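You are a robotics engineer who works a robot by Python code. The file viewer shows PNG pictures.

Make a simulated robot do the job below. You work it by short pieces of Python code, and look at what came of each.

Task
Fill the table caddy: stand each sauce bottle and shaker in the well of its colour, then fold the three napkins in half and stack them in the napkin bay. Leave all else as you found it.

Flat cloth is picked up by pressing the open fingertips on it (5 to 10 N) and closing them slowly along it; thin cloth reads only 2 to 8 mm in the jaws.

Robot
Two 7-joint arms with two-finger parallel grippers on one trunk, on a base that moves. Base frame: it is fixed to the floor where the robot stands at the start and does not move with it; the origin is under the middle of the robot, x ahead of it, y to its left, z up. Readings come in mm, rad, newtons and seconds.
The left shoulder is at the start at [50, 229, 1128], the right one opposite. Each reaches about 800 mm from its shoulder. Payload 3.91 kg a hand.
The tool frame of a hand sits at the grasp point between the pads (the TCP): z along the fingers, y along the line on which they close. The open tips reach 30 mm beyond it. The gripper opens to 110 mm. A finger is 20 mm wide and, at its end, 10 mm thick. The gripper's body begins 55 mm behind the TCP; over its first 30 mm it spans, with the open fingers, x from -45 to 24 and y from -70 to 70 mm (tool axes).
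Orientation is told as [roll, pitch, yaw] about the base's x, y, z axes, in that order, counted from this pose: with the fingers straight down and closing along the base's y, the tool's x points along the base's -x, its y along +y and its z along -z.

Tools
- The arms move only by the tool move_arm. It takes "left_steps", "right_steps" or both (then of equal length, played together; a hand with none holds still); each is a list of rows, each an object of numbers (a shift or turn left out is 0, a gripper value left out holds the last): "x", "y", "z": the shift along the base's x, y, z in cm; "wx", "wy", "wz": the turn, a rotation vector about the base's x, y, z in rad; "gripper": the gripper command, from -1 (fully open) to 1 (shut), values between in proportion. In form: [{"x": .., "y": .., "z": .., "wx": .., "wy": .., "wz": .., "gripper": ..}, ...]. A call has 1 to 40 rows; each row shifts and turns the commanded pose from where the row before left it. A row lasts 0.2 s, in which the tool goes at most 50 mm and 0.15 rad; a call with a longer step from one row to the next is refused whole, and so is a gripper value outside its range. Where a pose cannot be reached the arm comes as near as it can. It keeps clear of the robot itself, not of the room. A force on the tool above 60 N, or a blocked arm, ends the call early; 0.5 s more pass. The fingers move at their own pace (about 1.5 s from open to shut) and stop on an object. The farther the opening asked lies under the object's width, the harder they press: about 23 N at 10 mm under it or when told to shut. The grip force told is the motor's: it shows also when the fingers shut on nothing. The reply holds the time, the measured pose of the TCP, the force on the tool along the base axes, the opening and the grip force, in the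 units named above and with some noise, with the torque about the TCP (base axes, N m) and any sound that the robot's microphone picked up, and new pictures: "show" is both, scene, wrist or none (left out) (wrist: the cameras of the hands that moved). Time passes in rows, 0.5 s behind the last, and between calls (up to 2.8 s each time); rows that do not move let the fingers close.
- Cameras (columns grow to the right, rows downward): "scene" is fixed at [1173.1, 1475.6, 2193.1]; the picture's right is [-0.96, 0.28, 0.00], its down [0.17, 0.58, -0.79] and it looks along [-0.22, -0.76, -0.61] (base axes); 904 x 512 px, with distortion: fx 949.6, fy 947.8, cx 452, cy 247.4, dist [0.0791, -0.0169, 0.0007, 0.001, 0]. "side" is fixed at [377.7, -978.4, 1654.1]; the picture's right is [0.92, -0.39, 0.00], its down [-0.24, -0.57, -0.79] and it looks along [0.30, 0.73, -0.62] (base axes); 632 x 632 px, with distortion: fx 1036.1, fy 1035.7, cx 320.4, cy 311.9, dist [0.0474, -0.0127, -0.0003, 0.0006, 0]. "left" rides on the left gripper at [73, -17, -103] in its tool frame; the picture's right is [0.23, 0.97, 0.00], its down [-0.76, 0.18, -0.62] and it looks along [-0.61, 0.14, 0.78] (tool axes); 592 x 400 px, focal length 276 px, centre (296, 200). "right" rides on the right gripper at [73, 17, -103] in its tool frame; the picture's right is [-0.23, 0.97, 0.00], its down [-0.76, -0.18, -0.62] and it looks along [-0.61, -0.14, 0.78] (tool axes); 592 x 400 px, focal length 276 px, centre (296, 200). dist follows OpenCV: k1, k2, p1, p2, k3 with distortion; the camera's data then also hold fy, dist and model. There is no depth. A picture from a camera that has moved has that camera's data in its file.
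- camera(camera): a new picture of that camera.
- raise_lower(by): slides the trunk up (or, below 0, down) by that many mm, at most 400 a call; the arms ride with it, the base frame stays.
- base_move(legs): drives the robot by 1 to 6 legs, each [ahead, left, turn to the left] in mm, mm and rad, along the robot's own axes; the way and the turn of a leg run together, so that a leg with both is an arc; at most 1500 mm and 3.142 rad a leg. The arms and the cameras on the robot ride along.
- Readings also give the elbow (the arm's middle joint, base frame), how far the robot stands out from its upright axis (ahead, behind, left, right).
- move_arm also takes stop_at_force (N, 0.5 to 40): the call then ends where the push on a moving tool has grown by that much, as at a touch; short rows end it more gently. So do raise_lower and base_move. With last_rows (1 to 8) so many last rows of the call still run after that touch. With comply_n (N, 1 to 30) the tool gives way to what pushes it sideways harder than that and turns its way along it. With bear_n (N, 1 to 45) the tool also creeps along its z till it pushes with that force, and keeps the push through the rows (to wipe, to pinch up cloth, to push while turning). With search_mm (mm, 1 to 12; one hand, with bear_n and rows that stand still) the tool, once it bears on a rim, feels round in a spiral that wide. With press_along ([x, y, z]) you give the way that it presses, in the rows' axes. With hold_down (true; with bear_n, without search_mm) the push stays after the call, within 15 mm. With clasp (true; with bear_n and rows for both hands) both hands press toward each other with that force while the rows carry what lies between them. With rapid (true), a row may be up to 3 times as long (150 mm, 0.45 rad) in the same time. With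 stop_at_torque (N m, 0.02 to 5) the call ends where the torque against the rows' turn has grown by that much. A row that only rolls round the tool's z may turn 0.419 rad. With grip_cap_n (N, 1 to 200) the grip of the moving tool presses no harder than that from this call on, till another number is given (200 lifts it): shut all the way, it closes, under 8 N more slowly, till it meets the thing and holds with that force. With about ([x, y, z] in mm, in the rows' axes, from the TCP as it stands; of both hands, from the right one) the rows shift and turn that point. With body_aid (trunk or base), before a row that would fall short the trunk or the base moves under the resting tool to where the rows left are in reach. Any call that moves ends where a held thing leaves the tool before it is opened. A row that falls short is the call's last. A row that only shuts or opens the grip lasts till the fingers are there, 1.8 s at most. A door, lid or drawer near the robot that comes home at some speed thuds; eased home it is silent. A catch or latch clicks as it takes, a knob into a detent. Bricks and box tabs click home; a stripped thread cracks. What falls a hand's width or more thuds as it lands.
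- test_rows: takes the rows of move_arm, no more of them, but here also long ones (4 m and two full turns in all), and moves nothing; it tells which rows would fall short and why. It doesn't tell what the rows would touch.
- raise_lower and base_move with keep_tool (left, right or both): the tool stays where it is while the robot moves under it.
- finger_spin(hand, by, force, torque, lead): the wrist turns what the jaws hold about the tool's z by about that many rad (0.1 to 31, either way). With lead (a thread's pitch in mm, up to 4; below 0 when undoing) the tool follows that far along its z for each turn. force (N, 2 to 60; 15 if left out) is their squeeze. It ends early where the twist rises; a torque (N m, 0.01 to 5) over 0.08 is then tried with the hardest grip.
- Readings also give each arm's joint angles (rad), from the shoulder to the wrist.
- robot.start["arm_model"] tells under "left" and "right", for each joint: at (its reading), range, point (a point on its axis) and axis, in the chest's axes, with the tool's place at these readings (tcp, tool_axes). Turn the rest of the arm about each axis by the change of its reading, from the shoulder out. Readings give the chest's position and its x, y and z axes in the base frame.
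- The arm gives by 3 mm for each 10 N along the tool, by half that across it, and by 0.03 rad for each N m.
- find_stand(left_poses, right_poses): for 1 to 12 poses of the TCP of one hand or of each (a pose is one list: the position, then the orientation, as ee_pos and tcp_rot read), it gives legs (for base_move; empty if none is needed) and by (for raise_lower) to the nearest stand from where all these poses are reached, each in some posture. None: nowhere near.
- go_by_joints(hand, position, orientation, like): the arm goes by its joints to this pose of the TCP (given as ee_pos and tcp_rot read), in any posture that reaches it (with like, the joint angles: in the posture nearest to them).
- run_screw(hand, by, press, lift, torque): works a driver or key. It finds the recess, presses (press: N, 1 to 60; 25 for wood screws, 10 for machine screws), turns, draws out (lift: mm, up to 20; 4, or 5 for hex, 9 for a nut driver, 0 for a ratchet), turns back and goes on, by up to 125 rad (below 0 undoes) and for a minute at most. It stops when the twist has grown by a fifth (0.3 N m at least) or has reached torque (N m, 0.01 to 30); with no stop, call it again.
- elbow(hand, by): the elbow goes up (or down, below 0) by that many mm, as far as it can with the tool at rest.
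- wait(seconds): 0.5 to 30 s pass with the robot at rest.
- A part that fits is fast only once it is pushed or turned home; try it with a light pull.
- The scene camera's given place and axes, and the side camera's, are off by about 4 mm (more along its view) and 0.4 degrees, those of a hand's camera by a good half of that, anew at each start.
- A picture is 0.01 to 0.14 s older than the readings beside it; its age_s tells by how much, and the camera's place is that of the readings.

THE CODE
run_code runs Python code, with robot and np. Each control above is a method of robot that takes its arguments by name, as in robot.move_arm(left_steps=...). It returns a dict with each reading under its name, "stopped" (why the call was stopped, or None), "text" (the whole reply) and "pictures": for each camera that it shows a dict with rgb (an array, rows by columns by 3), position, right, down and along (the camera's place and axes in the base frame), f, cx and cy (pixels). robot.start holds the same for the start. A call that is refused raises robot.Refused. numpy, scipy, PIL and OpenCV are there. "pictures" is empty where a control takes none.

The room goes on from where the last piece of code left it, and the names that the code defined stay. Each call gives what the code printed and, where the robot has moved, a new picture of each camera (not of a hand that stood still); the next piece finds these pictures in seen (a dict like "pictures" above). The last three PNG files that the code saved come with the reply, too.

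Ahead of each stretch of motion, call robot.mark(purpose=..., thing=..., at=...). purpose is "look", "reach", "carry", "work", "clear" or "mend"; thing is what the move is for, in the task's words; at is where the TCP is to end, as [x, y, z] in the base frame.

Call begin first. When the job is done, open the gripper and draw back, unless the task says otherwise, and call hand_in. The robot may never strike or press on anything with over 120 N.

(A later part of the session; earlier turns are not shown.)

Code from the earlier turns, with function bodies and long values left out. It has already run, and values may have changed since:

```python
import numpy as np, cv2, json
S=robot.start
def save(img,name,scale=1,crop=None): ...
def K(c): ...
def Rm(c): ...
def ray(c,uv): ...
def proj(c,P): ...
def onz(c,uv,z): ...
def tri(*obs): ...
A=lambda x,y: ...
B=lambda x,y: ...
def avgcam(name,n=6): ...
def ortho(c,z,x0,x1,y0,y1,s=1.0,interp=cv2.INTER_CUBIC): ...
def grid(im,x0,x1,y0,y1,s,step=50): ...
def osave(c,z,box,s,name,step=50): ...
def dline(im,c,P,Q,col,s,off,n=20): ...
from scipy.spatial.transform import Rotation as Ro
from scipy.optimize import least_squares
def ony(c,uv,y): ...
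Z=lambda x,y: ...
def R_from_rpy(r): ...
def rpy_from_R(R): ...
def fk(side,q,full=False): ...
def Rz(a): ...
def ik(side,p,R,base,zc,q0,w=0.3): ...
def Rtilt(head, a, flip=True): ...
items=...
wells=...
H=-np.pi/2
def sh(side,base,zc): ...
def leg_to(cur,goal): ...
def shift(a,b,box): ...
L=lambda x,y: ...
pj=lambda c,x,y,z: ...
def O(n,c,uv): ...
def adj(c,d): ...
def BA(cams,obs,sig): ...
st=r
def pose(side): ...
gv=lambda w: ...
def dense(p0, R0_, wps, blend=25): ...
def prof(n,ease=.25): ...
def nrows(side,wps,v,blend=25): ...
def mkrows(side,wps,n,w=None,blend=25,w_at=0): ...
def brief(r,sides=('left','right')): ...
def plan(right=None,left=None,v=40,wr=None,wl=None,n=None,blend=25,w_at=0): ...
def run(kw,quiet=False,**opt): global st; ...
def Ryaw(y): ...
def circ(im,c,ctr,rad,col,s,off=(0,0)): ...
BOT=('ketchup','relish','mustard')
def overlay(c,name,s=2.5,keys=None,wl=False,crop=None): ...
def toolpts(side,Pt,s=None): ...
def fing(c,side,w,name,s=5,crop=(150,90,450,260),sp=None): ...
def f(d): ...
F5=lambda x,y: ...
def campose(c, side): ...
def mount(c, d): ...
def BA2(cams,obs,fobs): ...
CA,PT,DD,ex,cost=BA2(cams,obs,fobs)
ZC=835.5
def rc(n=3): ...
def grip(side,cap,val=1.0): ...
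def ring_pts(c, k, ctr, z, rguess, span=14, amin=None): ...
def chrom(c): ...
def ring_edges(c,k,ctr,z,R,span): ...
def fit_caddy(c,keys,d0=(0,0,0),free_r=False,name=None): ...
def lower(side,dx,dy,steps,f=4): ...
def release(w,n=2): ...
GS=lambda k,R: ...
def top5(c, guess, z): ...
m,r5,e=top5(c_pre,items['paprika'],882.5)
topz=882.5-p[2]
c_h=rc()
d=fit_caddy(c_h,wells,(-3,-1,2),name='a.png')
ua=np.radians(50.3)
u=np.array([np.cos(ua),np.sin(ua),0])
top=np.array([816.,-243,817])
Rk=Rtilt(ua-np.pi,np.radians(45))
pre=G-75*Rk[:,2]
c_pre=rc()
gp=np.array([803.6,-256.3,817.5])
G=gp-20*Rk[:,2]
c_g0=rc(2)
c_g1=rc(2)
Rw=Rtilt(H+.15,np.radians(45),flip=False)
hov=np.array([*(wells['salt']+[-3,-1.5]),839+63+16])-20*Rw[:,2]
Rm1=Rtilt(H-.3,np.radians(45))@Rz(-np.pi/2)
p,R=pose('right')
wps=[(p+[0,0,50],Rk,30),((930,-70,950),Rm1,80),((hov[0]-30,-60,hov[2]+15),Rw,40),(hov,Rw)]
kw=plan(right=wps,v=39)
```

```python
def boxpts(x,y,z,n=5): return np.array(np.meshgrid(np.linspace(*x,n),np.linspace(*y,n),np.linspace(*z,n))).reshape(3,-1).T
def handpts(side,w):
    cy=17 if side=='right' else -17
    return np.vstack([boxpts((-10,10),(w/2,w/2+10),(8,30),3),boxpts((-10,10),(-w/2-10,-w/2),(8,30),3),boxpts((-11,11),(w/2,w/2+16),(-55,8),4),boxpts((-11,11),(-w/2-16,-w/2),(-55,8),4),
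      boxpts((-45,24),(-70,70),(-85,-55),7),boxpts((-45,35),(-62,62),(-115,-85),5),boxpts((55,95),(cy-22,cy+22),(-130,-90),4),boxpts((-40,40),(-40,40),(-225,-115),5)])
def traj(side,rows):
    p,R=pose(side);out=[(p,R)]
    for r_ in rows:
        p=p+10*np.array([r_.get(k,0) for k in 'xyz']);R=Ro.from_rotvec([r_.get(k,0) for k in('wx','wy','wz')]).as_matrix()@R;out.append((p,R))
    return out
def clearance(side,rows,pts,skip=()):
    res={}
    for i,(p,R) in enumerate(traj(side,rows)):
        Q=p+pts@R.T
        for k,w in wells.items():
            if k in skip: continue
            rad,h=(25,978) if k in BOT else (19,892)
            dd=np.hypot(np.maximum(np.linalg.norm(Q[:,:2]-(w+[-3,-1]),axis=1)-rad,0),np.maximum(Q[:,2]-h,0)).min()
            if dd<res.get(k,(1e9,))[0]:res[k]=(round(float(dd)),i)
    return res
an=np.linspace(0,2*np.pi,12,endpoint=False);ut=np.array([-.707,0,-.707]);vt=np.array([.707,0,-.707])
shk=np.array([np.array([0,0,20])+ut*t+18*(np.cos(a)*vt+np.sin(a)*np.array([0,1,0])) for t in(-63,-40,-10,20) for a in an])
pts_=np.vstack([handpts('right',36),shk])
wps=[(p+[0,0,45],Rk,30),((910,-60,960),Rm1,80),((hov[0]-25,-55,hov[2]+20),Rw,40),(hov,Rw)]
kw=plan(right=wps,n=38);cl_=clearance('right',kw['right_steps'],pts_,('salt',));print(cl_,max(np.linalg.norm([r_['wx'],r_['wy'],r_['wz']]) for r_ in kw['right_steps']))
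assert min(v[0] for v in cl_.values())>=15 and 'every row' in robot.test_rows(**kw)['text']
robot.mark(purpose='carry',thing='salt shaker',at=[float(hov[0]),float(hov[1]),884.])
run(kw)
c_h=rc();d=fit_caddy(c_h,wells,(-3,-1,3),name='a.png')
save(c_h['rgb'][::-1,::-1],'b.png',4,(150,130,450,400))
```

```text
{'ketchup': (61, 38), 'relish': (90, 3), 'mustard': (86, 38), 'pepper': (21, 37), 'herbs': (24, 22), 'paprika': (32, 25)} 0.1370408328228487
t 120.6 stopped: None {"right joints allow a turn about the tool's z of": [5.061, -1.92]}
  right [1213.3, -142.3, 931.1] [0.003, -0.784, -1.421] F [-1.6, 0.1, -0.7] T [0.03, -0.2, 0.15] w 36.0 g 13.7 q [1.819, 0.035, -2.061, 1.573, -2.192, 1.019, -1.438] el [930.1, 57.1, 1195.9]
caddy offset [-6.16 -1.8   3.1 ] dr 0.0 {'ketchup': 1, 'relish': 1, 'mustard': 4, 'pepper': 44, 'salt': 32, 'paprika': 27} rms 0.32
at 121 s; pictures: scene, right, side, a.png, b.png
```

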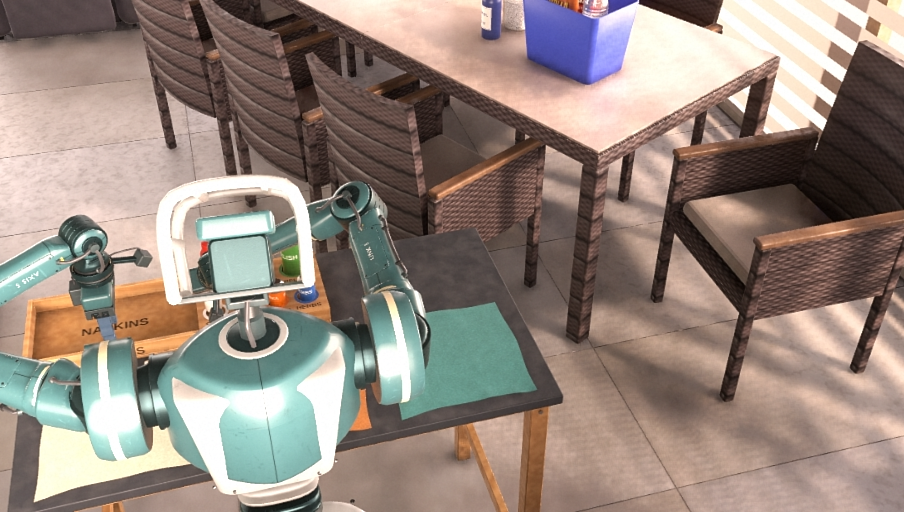

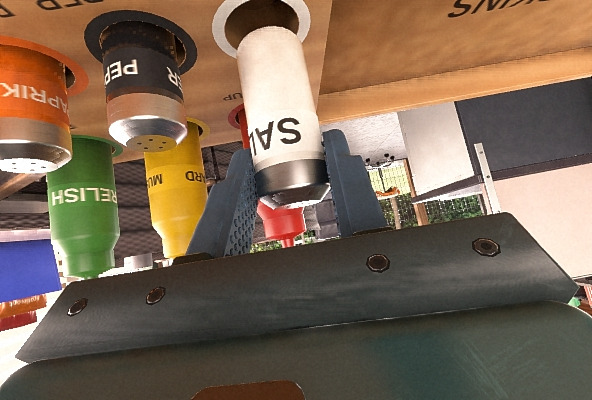

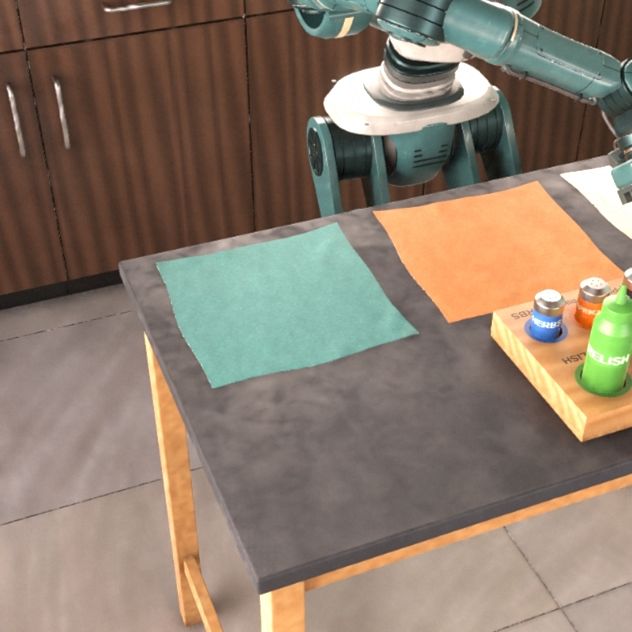

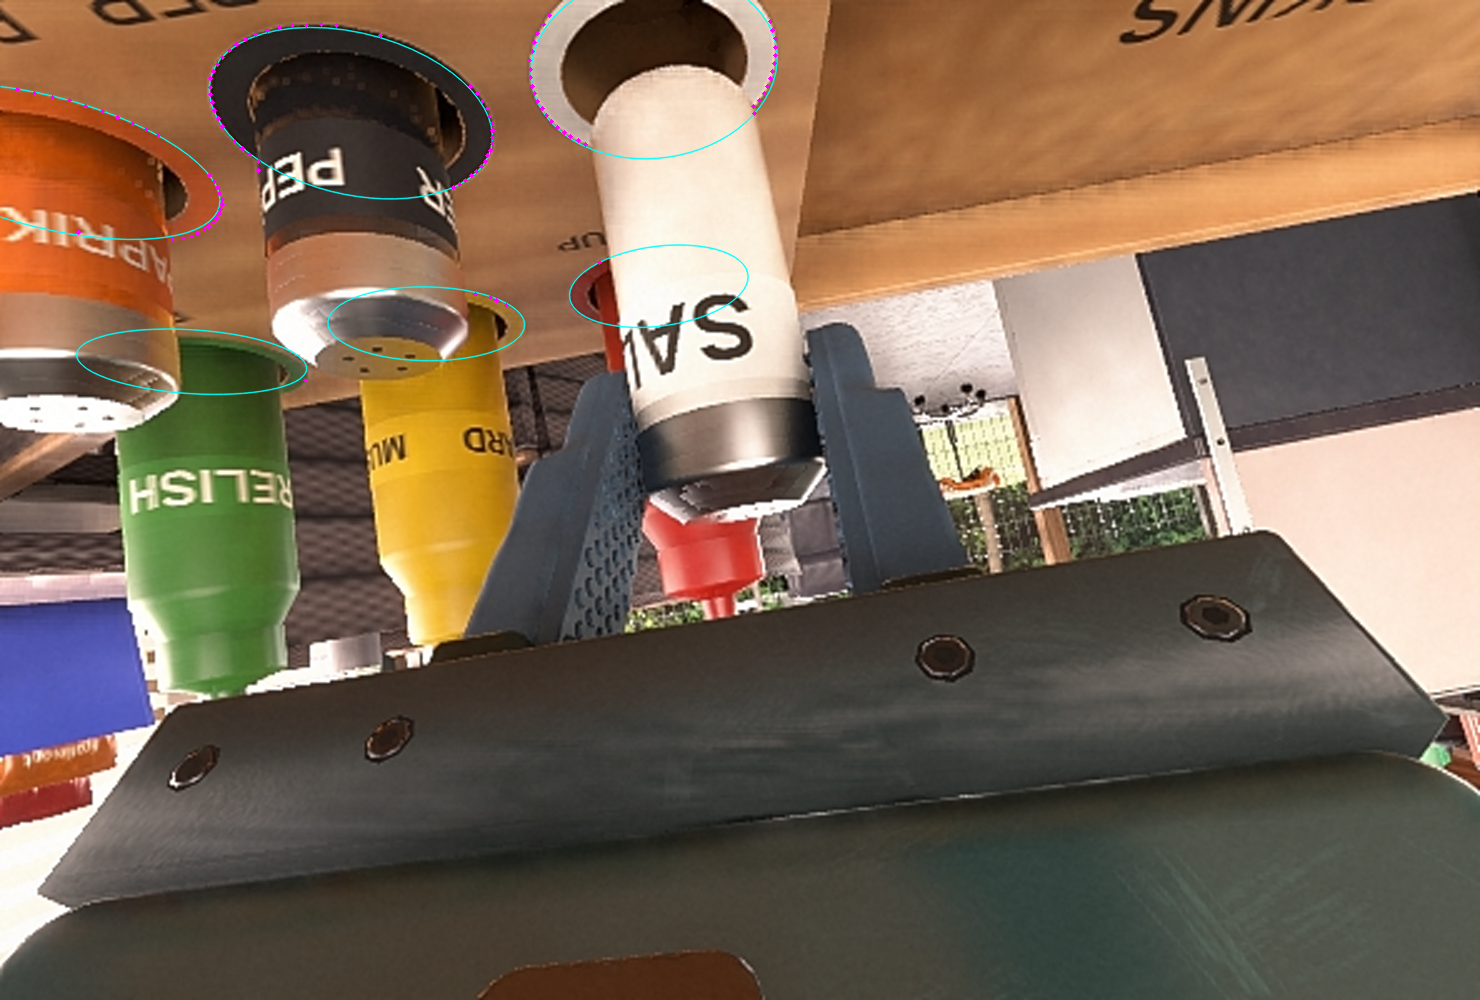

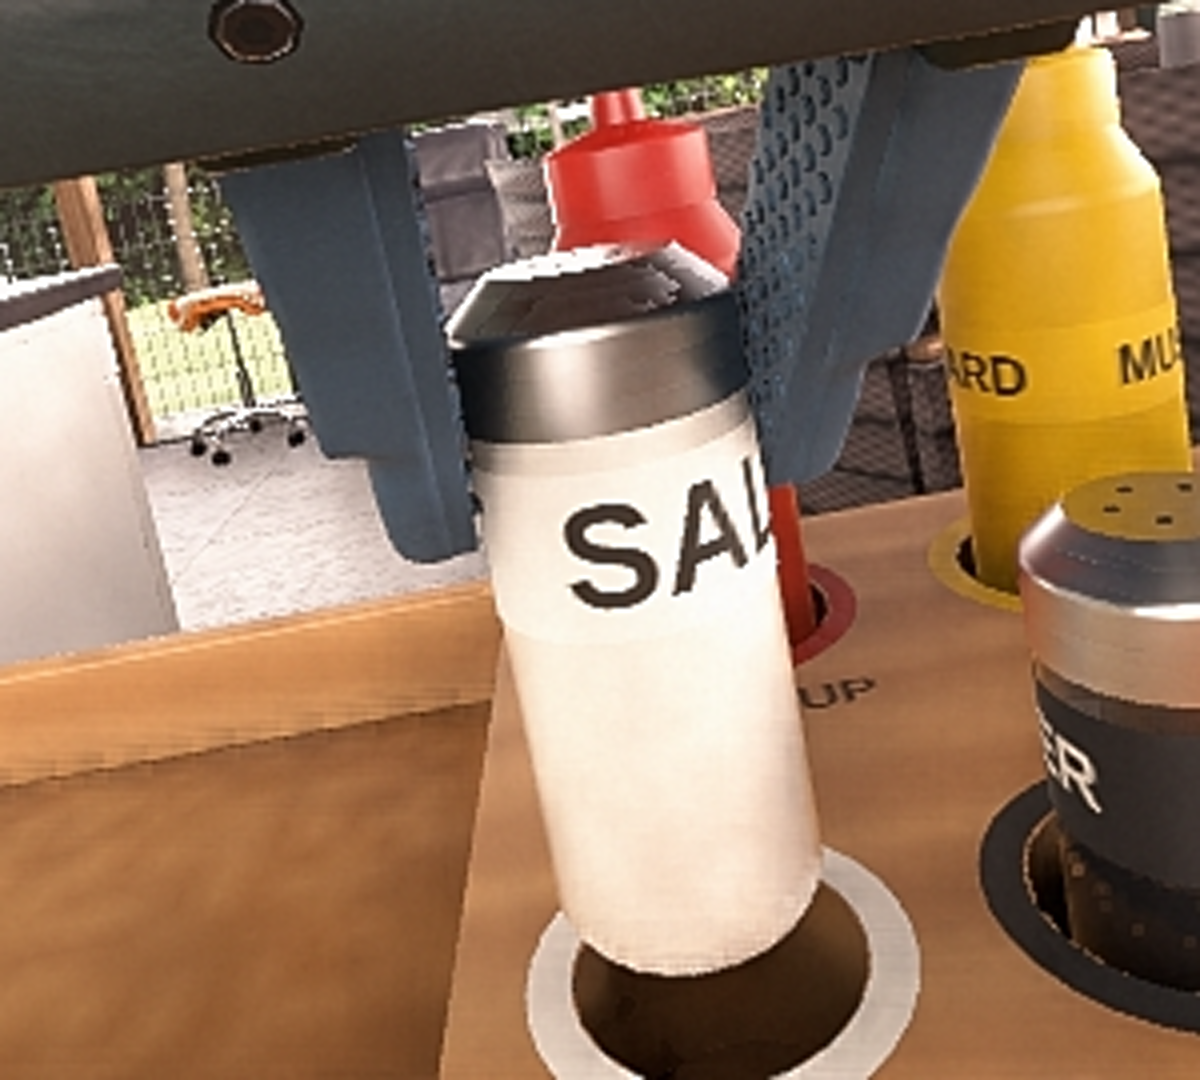

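```python
img=c_g1['rgb'].astype(float).mean(2);E=[]
for v in range(58,112,3):
    row=img[v];xs=np.nonzero(row[225:335]>150)[0]+225
    for x0,sg in((xs.min(),-1),(xs.max(),1)):
        bg=row[x0+sg*4];fg=row[x0-sg*3];seg=np.array([row[x0+sg*k] for k in range(-2,4)]);cov=np.clip((seg-bg)/(fg-bg),0,1).sum()
        E.append((x0+sg*(cov-2.5),v))
V=np.array([ray(c_h,e)[1] for e in E]);o=c_h['position'];p,R=pose('right')
def f(x):
    a=np.array([x[0],x[1],p[2]-77]);dv=np.array([x[2],x[3],1.]);n=np.cross(V,dv);n/=np.linalg.norm(n,axis=1)[:,None]
    return np.r_[abs(n@(a-o))-x[4],x[2]*10,x[3]*30,(x[4]-18)*10]
s=least_squares(f,[1215,-156,0,0,18]);print(s.x,np.std(s.fun))
print('nominal',p+20*R[:,2],'well',wells['salt']+d[:2],ZC+d[2])
# lid centre from the two earlier views
print(tri((c_pre,L(741,352)),(c_g0,L(747,511))))
d2=fit_caddy(c_h,('salt','pepper'),d)
```

```text
[1215.04 -155.65    0.01    0.     18.  ] 0.07780016839231599
nominal [1215.47 -156.26  916.94] well [1212.84 -156.47] 838.6011687229368
(array([ 816.94, -239.26,  820.78]), [0.6, 0.6])
caddy offset [-6.19 -1.98  2.56] dr 0.0 {'salt': 30, 'pepper': 43} rms 0.19
at 121 s; pictures: none, as the robot has not moved
```

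```python
lower('right',-2.3,-.9,[3]*6+[5]*4+[2.5]*7,f=3.5)
c_i=rc();save(c_i['rgb'][::-1,::-1],'a.png',2.5)
```

```text
t 124.3 stopped: stopped in row 16 (right hand): the force on the tool changed by as much as was asked; the commanded pose now lies on the row's line, as far along as the tool got {"right joints allow a turn about the tool's z of": [5.061, -1.92], 'stopped in row 16 (right hand)': "the force on the tool changed by as much as was asked; the commanded pose now lies on the row's line, as far along as the tool got"}
  right [1211.4, -142.4, 885.7] [0.002, -0.784, -1.417] F [-1.9, -0.3, 1.0] T [0.06, -0.17, 0.15] w 36.0 g 13.1 q [1.728, 0.014, -2.114, 1.534, -2.297, 0.991, -1.375] el [935.9, 52.0, 1167.1]
at 124 s; pictures: scene, right, side, a.png
```

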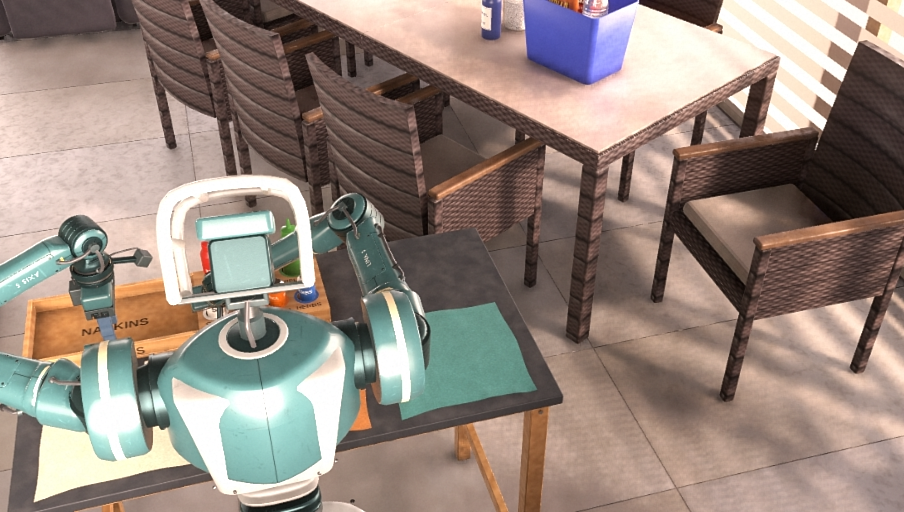

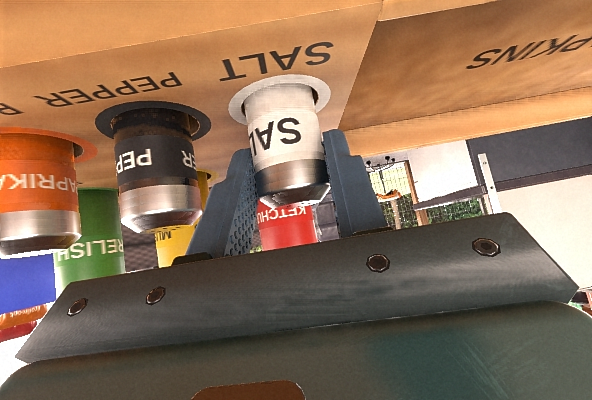

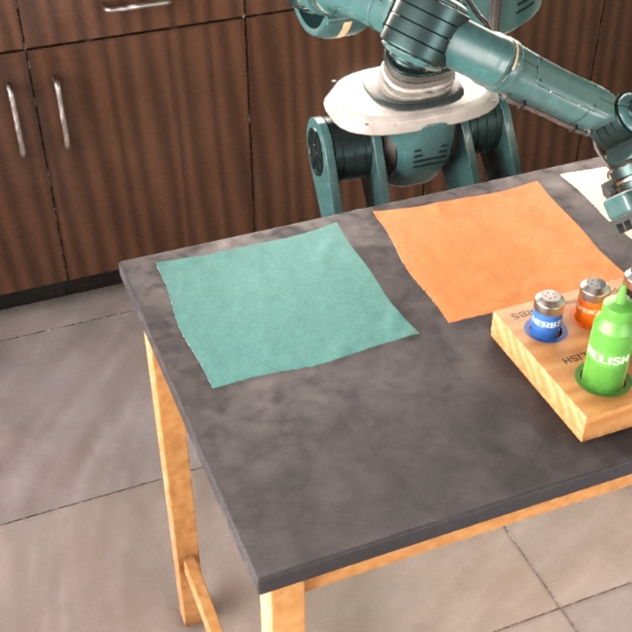

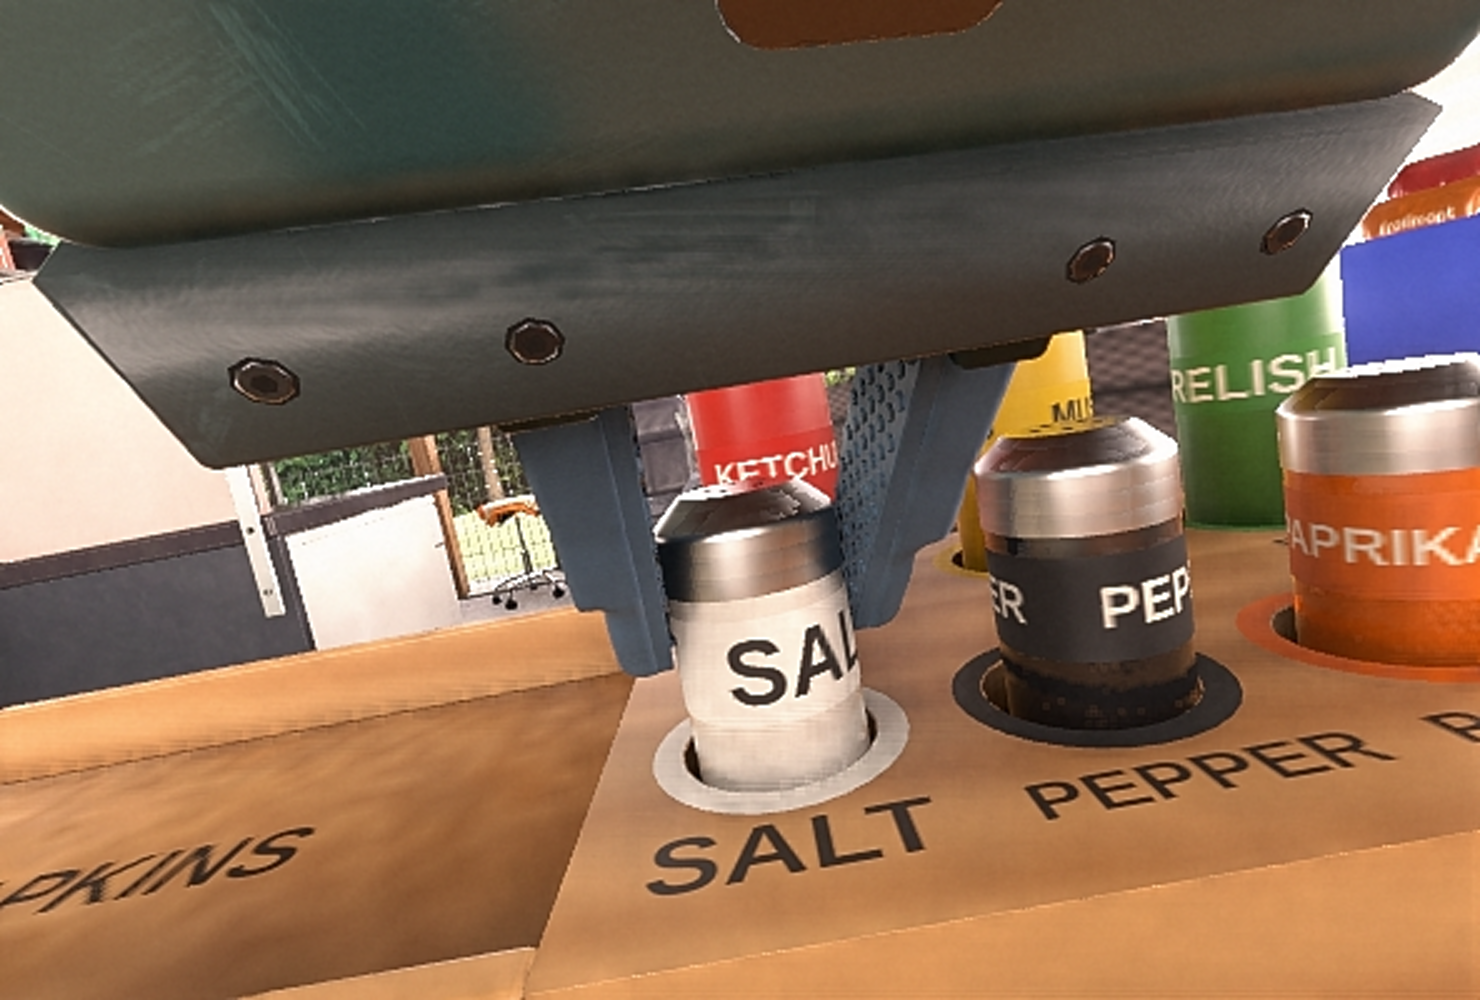

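```python
scA=CA['sc'];box=(560,1640,-100,260);s_=2
im=ortho(scA,798,*box,s_);hsv=cv2.cvtColor(im,cv2.COLOR_RGB2HSV).astype(int)
NAP={}
for nm,(x0,x1),thr in (('green',(600,920),None),('orange',(930,1265),None),('white',(1275,1590),None)):
    ch=im[...,1].astype(float) if nm!='orange' else im[...,0].astype(float)
    i0,i1=int((x0-560)*s_),int((x1-560)*s_);sub=ch[:,i0:i1];fg=np.median(sub[200:500,100:-100]);bg=np.median(sub[40:55]);m=(sub>(fg+bg)/2).astype(np.uint8)
    m[:int((260-240)*s_)]=0;m[int((260+80)*s_):]=0
    n,lab,stt,_=cv2.connectedComponentsWithStats(m);m=lab==(1+stt[1:,4].argmax())
    col=lambda x:(260-np.nonzero(m[:,int((x-x0)*s_)])[0][[0,-1]]/s_)
    row=lambda y:(x0+np.nonzero(m[int((260-y)*s_)])[0][[0,-1]]/s_)
    xa,xb=row(82);print(nm,'x at mid',xa,xb,'near',row(205),'far',row(-45))
    print('   ',[(int(x),col(x).mean(),float(-np.diff(col(x))[0])) for x in np.linspace(xa+22,xb-22,7)])
sdA=CA['sd']
print('right hip',ony(sdA,(316,152),487),'thigh outer',ony(sdA,(320,215),420),'left thigh outer',ony(sdA,(522,172),440))
for c,uv in ((scA,(524,412)),(scA,(548,408)),(scA,(102,507)),(scA,(122,503))): print('leg',ony(c,uv,225))
print('leg foot',onz(sdA,(180,621),0),onz(sdA,(199,623),0),'leg top',onz(sdA,(261,594),770),onz(sdA,(305,582),770))
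def Rn(side,a):
    R=Ryaw(0 if side=='left' else np.pi);return Ro.from_rotvec([-a,0,0]).as_matrix()@R
print(Rn('left',.785),Rn('right',.785))
qs={'left':np.array(st['left_joint angles']),'right':np.array([1.9,1.1,-1.6,2.1,-1.3,1.7,-.6])}
for bx,tests in ((930,[('green',640,876,82,830,0)]),(980,[('green',640,876,82,830,0)]),(1300,[('orange',972,1210,82,830,0),('white',1308,1545,80,830,0),('far',1305,1541,-310,935,45),('far',1305,1541,-275,950,25),('rel',1305,1541,-139,848,45)])):
  for nm,xr,xl,y,z,a in tests:
    for side,x in(('right',xr),('left',xl)):
        q,e=ik(side,[x,y,z],Rn(side,np.radians(a)),(bx,407,H),1128,qs[side]);print(bx,nm,side,q,round(e,1),fk(side,q,True)[2][3].round())
```

```text
green x at mid 613.0 897.0 near [622.5 900.5] far [616.5 897. ]
    [(635, np.float64(84.0), 281.0), (675, np.float64(81.5), 276.0), (715, np.float64(78.5), 278.0), (755, np.float64(77.0), 284.0), (795, np.float64(77.5), 281.0), (835, np.float64(79.25), 277.5), (875, np.float64(82.75), 282.5)]
orange x at mid 947.5 1232.5 near [ 963.5 1243.5] far [ 945.5 1225.5]
    [(969, np.float64(89.75), 282.5), (1009, np.float64(85.25), 278.5), (1049, np.float64(79.5), 280.0), (1090, np.float64(76.0), 285.0), (1130, np.float64(75.25), 280.5), (1170, np.float64(74.25), 275.5), (1210, np.float64(74.5), 281.0)]
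white x at mid 1283.5 1567.0 near [1289.5 1569. ] far [1289.5 1569.5]
    [(1305, np.float64(79.25), 282.5), (1345, np.float64(78.5), 277.0), (1385, np.float64(75.5), 279.0), (1425, np.float64(75.0), 285.0), (1465, np.float64(75.5), 282.0), (1505, np.float64(77.75), 278.5), (1545, np.float64(82.0), 283.0)]
right hip [974.37 487.   764.83] thigh outer [954.43 420.   680.74] left thigh outer [1370.43  440.    662.38]
leg [645.04 225.   739.21]
leg [592.22 225.   735.45]
leg [1468.61  225.    739.97]
leg [1434.22  225.    738.27]
leg foot [584.66 206.09   0.  ] [616.12 188.35   0.  ] leg top [ 574.13 -347.36  770.  ] [ 621.19 -350.63  770.  ]
[[-1.    0.    0.  ]
 [ 0.    0.71 -0.71]
 [ 0.   -0.71 -0.71]] [[ 1.   -0.    0.  ]
 [-0.   -0.71 -0.71]
 [ 0.    0.71 -0.71]]
930 green right [ 1.5   1.28 -1.91  2.24 -1.85  1.27 -0.56] 0.0 [ 156. -521.  -14.]
930 green left [ 1.41  0.1  -1.77  1.81 -1.78  1.41  0.17] 0.0 [356. 240. -54.]
980 green right [ 1.53  1.42 -1.93  2.19 -1.81  1.25 -0.76] 0.0 [ 116. -532.  -10.]
980 green left [ 1.42 -0.06 -1.77  1.64 -1.74  1.39  0.16] 0.0 [354. 190. -51.]
1300 orange right [ 1.52  1.39 -1.93  2.2  -1.82  1.26 -0.71] 0.0 [ 125. -530.  -10.]
1300 orange left [ 1.41 -0.02 -1.77  1.69 -1.75  1.4   0.17] 0.0 [355. 204. -52.]
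1300 white right [ 1.41  0.25 -1.77  1.93 -1.81  1.4   0.15] 0.0 [ 351. -287.  -53.]
1300 white left [ 1.46  1.14 -1.86  2.26 -1.86  1.3  -0.4 ] 0.0 [197. 502. -22.]
1300 far right [ 1.58 -0.08 -1.89  0.72 -2.02  0.88 -0.48] 0.0 [ 358. -187.   -3.]
1300 far left [ 1.56  0.57 -1.76  1.13 -2.06  0.77 -0.73] 0.0 [321. 380.  -6.]
1300 far right [ 1.62 -0.15 -1.79  0.53 -1.63  1.16 -0.84] 0.0 [ 354. -164.   11.]
1300 far left [ 1.63  0.52 -1.72  1.02 -1.69  1.12 -1.02] 0.0 [329. 365.  14.]
1300 rel right [ 1.4   0.21 -1.83  1.6  -2.57  1.27  0.11] 0.0 [ 352. -276.  -57.]
1300 rel left [ 1.32  0.95 -1.74  1.89 -2.65  0.96 -0.2 ] 0.0 [240. 469. -52.]
at 124 s; pictures: none, as the robot has not moved
```

```python
p,R=pose('right')
robot.mark(purpose='clear',thing='salt shaker',at=[float(t) for t in p-70*R[:,2]])
release(50)
bx=st['robot x, y, heading'];print(bx)
goal=(960,407,H)
def pre_base(P,Rw_,cur,goal):
    # where a pose must be now so that it lands at P,Rw_ after the base move
    Q=Rz(cur[2]-goal[2]);return np.array([cur[0],cur[1],0])+Q@(np.array(P,float)-[goal[0],goal[1],0]),Q@Rw_
PR=np.array([635,82.5,905.]);PL=np.array([875,81.5,905.])
tr=pre_base(PR,Rn('right',0),bx,goal);tl=pre_base(PL,Rn('left',0),bx,goal)
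n=20
kw={'right_steps':mkrows('right',[(p-75*R[:,2],R,30),tr],n),'left_steps':[{}]*5+mkrows('left',[tl],n-5)}
kw['left_steps']=[dict(x=0.) if not r_ else r_ for r_ in kw['left_steps']]
print(clearance('right',kw['right_steps'],handpts('right',50),('salt',)),[max(np.linalg.norm([r_.get(k,0) for k in ks]) for r_ in kw[s]) for s in kw for ks in('xyz',('wx','wy','wz'))])
tt=robot.test_rows(**kw)['text'];print(tt);assert 'every row' in tt
robot.mark(purpose='reach',thing='green napkin',at=[635,82.5,828])
run(kw)
st=robot.base_move(legs=[leg_to(st['robot x, y, heading'],goal)]);brief(st);print(st['robot x, y, heading'])
```

```text
[1156.0, 406.4, -1.586]
{'ketchup': (61, 0), 'relish': (131, 0), 'mustard': (79, 0), 'pepper': (2, 1), 'herbs': (89, 7), 'paprika': (56, 0)} [np.float64(2.9164596931091853), np.float64(0.1301879347772742), np.float64(2.9457011587361492), np.float64(0.001247677178102485)]
every row is in reach
t 129.4 stopped: None {"left joints allow a turn about the tool's z of": [3.142, -2.793], "right joints allow a turn about the tool's z of": [3.665, -2.269]}
  left [1065.8, 82.0, 905.2] [0.001, -0.002, -0.017] F [-0.1, -0.2, 0.4] T [0.03, -0.01, 0.01] w 50.0 g 0.0 q [1.616, -0.003, -1.717, 1.752, -1.55, 1.419, 0.176] el [1360.2, 44.0, 1141.0]
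  right [826.5, 87.0, 904.7] [0.002, 0.002, 3.126] F [0.0, 0.1, -0.4] T [-0.02, 0.0, 0.01] w 50.0 g 0.0 q [1.922, 1.428, -2.077, 2.272, -1.635, 1.415, -0.733] el [622.0, 304.0, 1141.0]
t 131.8 stopped: None {}
  left [873.6, 81.0, 905.5] [0.002, -0.002, -0.003] F [0.0, -0.3, 0.1] T [0.05, -0.01, 0.02] w 50.0 g 0.0 q [1.616, 0.0, -1.717, 1.752, -1.55, 1.419, 0.175] el [1168.0, 47.9, 1141.0]
  right [633.4, 83.7, 904.6] [0.002, 0.002, 3.14] F [-0.1, 0.0, -0.1] T [-0.01, -0.02, 0.0] w 50.0 g 0.1 q [1.922, 1.428, -2.077, 2.272, -1.635, 1.415, -0.735] el [426.0, 296.8, 1141.0]
[961.3, 405.4, -1.573]
at 132 s; pictures: scene, right, left, side
```

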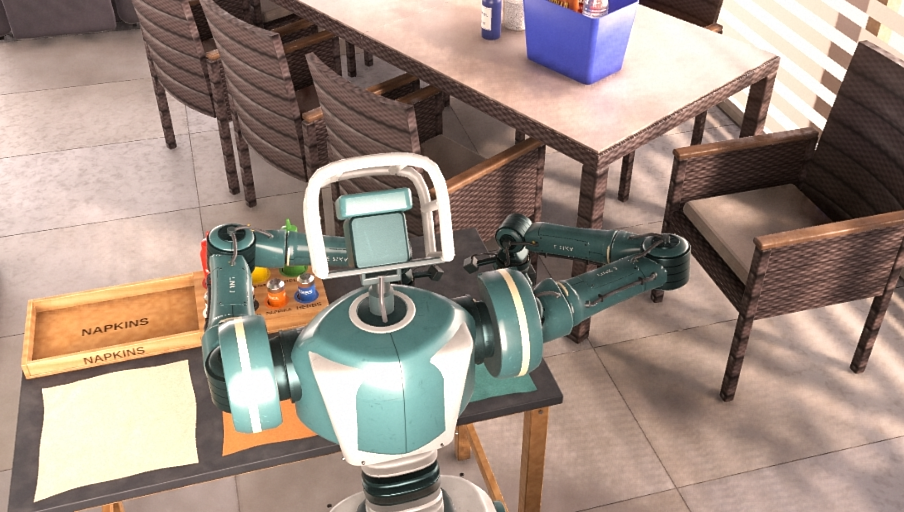

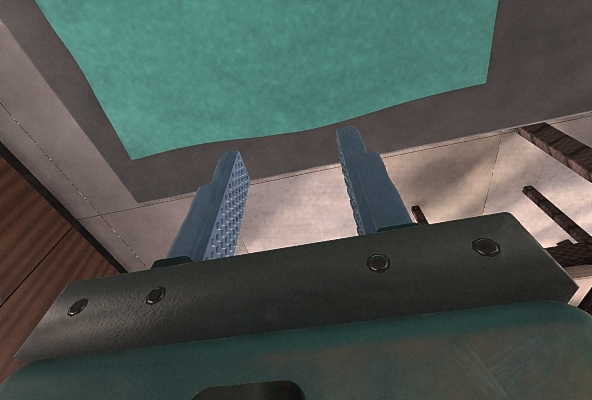

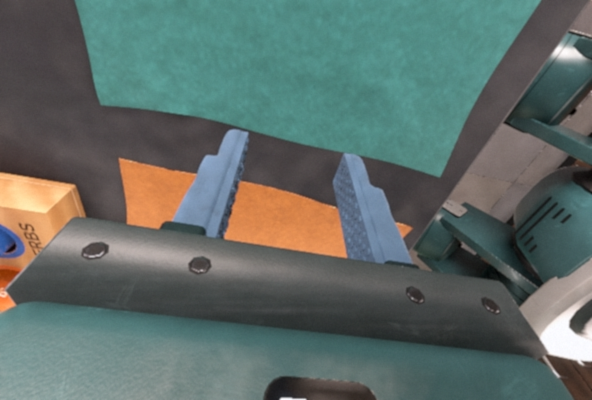

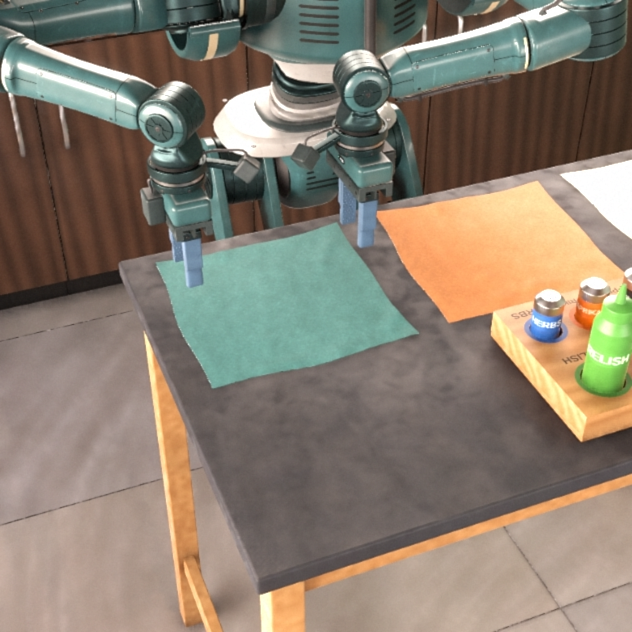

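```python
cL=avgcam('left');cR=rc(5)
fing(cL,'left',50,'a.png')
fing(S['pictures']['left'],'left',110.2,'b.png',sp=(np.array(S['left_ee_pos']),R_from_rpy(S['left_tcp_rot'])))
osave(cR,799,(560,760,-100,280),3,'c.png',20);
```

```text
at 132 s; pictures: a.png, b.png, c.png
```

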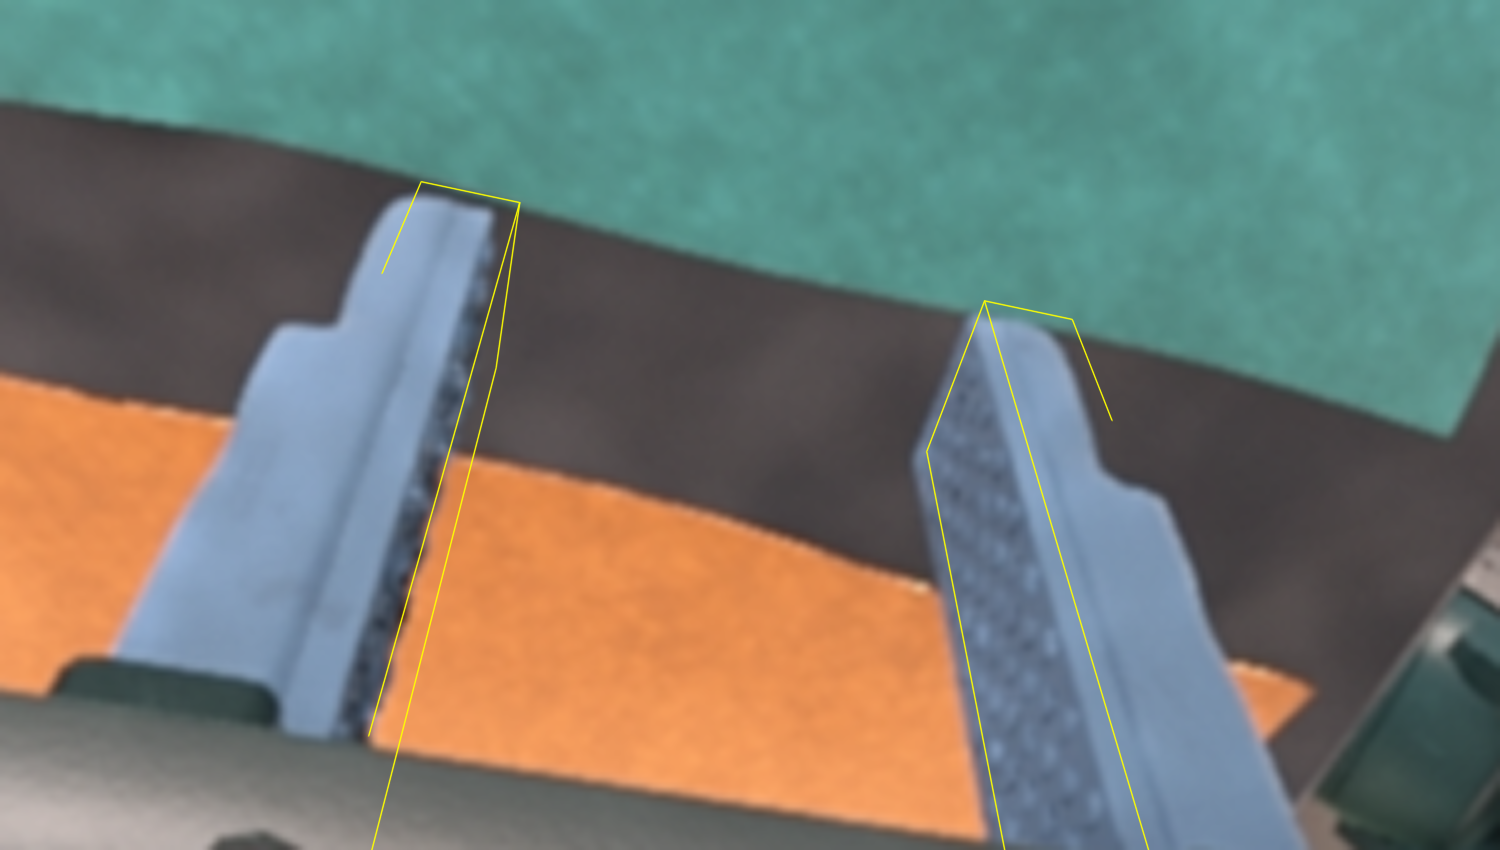

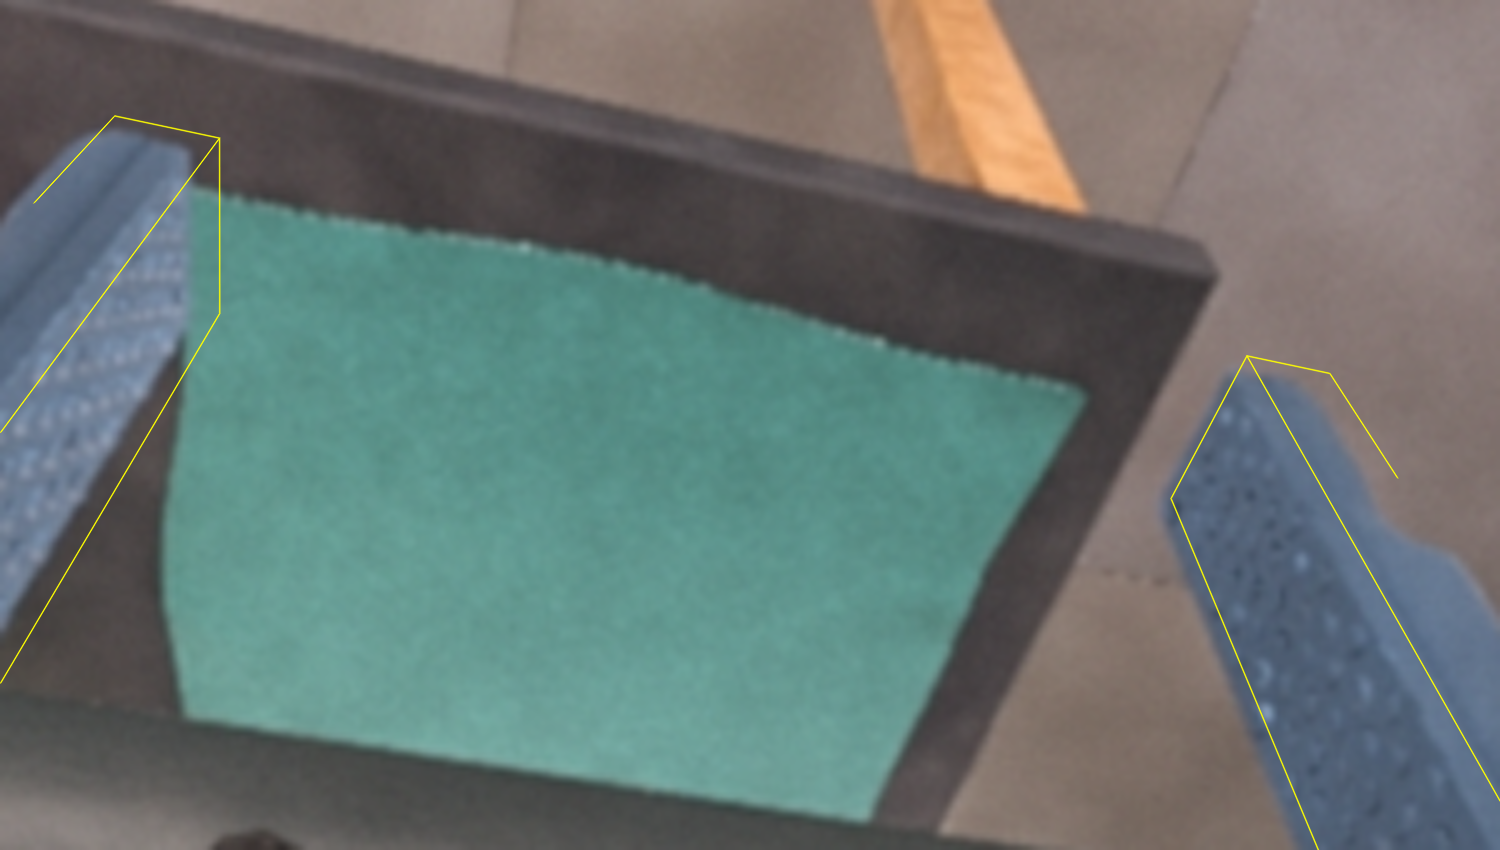

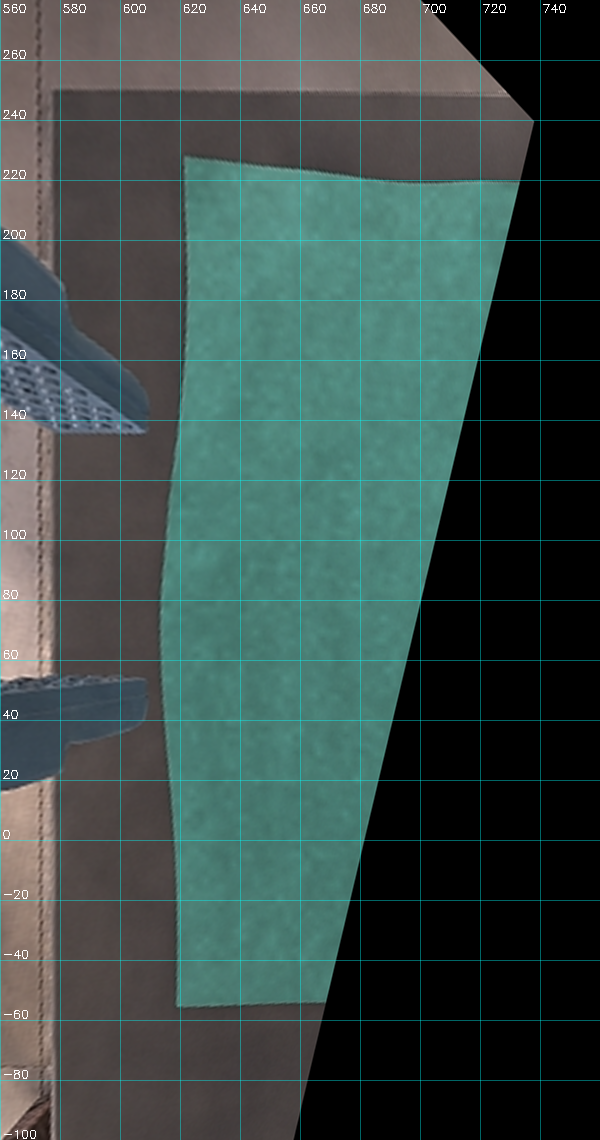

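```python
MLc=np.array([1.9,-1.2,0,.8,1.6,0])
def lc(n=3): return mount(avgcam('left',n),MLc)
cL=mount(cL,MLc)
def nap_end(c,side,xe,z=799):
    # outline of a napkin's end from a hand picture: side edge at mid, and the middle between near and far edge
    s=3;box=(xe-60,xe+60,-100,260);im=ortho(c,z,*box,s).astype(float);sg=1 if side=='right' else -1
    at=lambda x,y:im[int((260-y)*s),int((x-box[0])*s)]
    fg=at(xe+sg*35,82);out=[]
    bg=np.median([at(xe+sg*22,240),at(xe+sg*22,-75),at(xe+sg*30,241)],0)
    t=((im-bg)@(fg-bg))/((fg-bg)@(fg-bg))>.5
    for dx in (14,22,32):
        col=t[:,int((xe+sg*dx-box[0])*s)];i=j=int((260-82)*s)
        while col[i]:i-=1
        while col[j]:j+=1
        out.append((dx,round(260-(i+j)/2/s,1),round((j-i-1)/s,1)))
    rowv=t[int((260-82)*s)];i=int((xe+sg*35-box[0])*s)
    while rowv[i]:i-=sg
    print(side,'edge x',round(box[0]+i/s,1),'(dx, mid y, length)',out);return box[0]+i/s,out[1][1]
nap_end(cR,'right',613);nap_end(cL,'left',897)
osave(cL,799,(780,1000,-100,280),3,'a.png',20);
```

```text
right edge x 613.3 (dx, mid y, length) [(14, 86.0, 282.3), (22, 85.7, 281.7), (32, 85.3, 279.7)]
left edge x 900.7 (dx, mid y, length) [(14, 78.7, 283.0), (22, 78.2, 281.3), (32, 77.2, 279.3)]
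at 132 s; pictures: a.png
```

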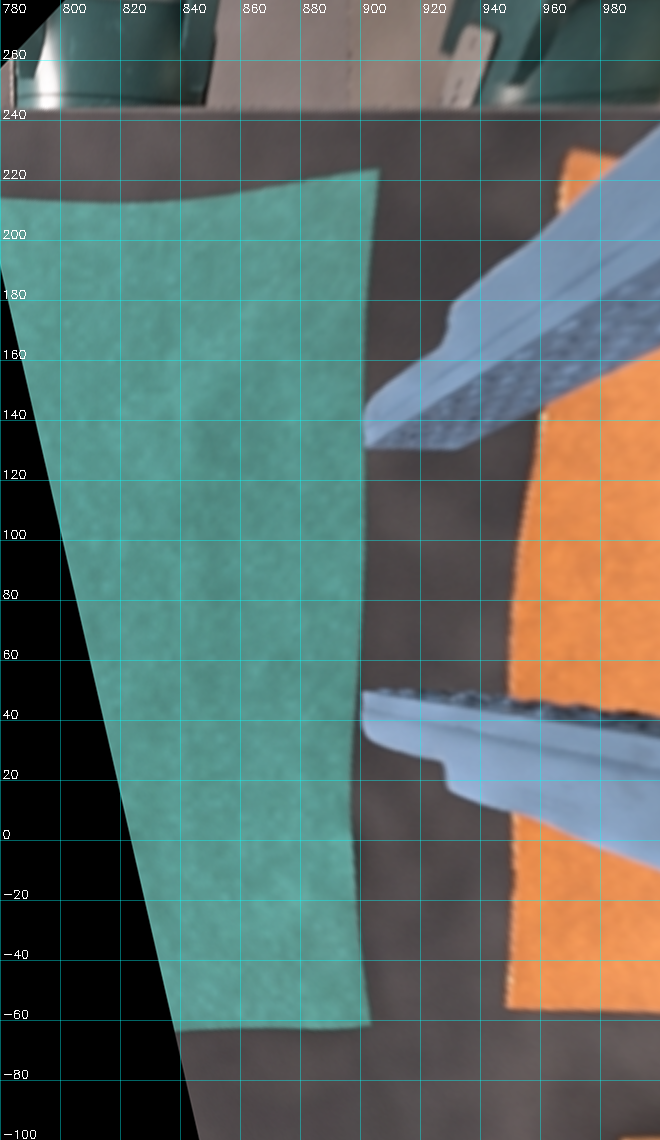

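```python
PR=np.array([635,84.5,837.]);PL=np.array([879,77.5,837.])
run(plan(right=[(PR,Rn('right',0))],left=[(PL,Rn('left',0))],v=18),grip_cap_n=200)
robot.mark(purpose='work',thing='green napkin',at=[635,84.5,828])
still=lambda n:[dict(x=0.) for _ in range(n)]
run({'left_steps':still(4),'right_steps':still(4)},bear_n=7)
```

```text
t 133.3 stopped: None {"left joints allow a turn about the tool's z of": [3.142, -2.793], "right joints allow a turn about the tool's z of": [3.665, -2.269]}
  left [878.4, 77.4, 836.7] [0.002, -0.002, -0.003] F [-0.1, -0.3, 0.2] T [0.04, -0.02, 0.01] w 50.0 g 0.0 q [1.504, -0.005, -1.836, 1.709, -1.672, 1.319, 0.161] el [1167.1, 48.9, 1104.0]
  right [634.4, 84.6, 837.0] [0.001, 0.0, -3.142] F [0.3, 0.2, -0.1] T [-0.03, 0.03, 0.01] w 50.0 g 0.2 q [1.747, 1.367, -2.152, 2.22, -1.798, 1.225, -0.691] el [430.0, 279.0, 1132.0]
t 134.4 stopped: None {'left_mean force': [0.17, -0.22, 2.58], 'right_mean force': [-0.2, -0.06, 0.9], "left joints allow a turn about the tool's z of": [3.142, -3.142], "right joints allow a turn about the tool's z of": [3.665, -2.269]}
  left [878.5, 77.5, 830.3] [0.002, -0.002, -0.005] F [0.7, -0.1, 7.4] T [0.08, -0.11, 0.02] w 50.0 g 0.0 q [1.492, -0.009, -1.847, 1.7, -1.686, 1.311, 0.159] el [1166.1, 49.0, 1100.1]
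  right [634.2, 84.4, 828.8] [0.0, 0.0, -3.14] F [-0.7, -0.1, 5.7] T [0.15, 0.05, 0.02] w 50.0 g 0.1 q [1.723, 1.354, -2.159, 2.206, -1.815, 1.201, -0.686] el [431.0, 274.9, 1131.1]
at 134 s; pictures: scene, right, left, side
```

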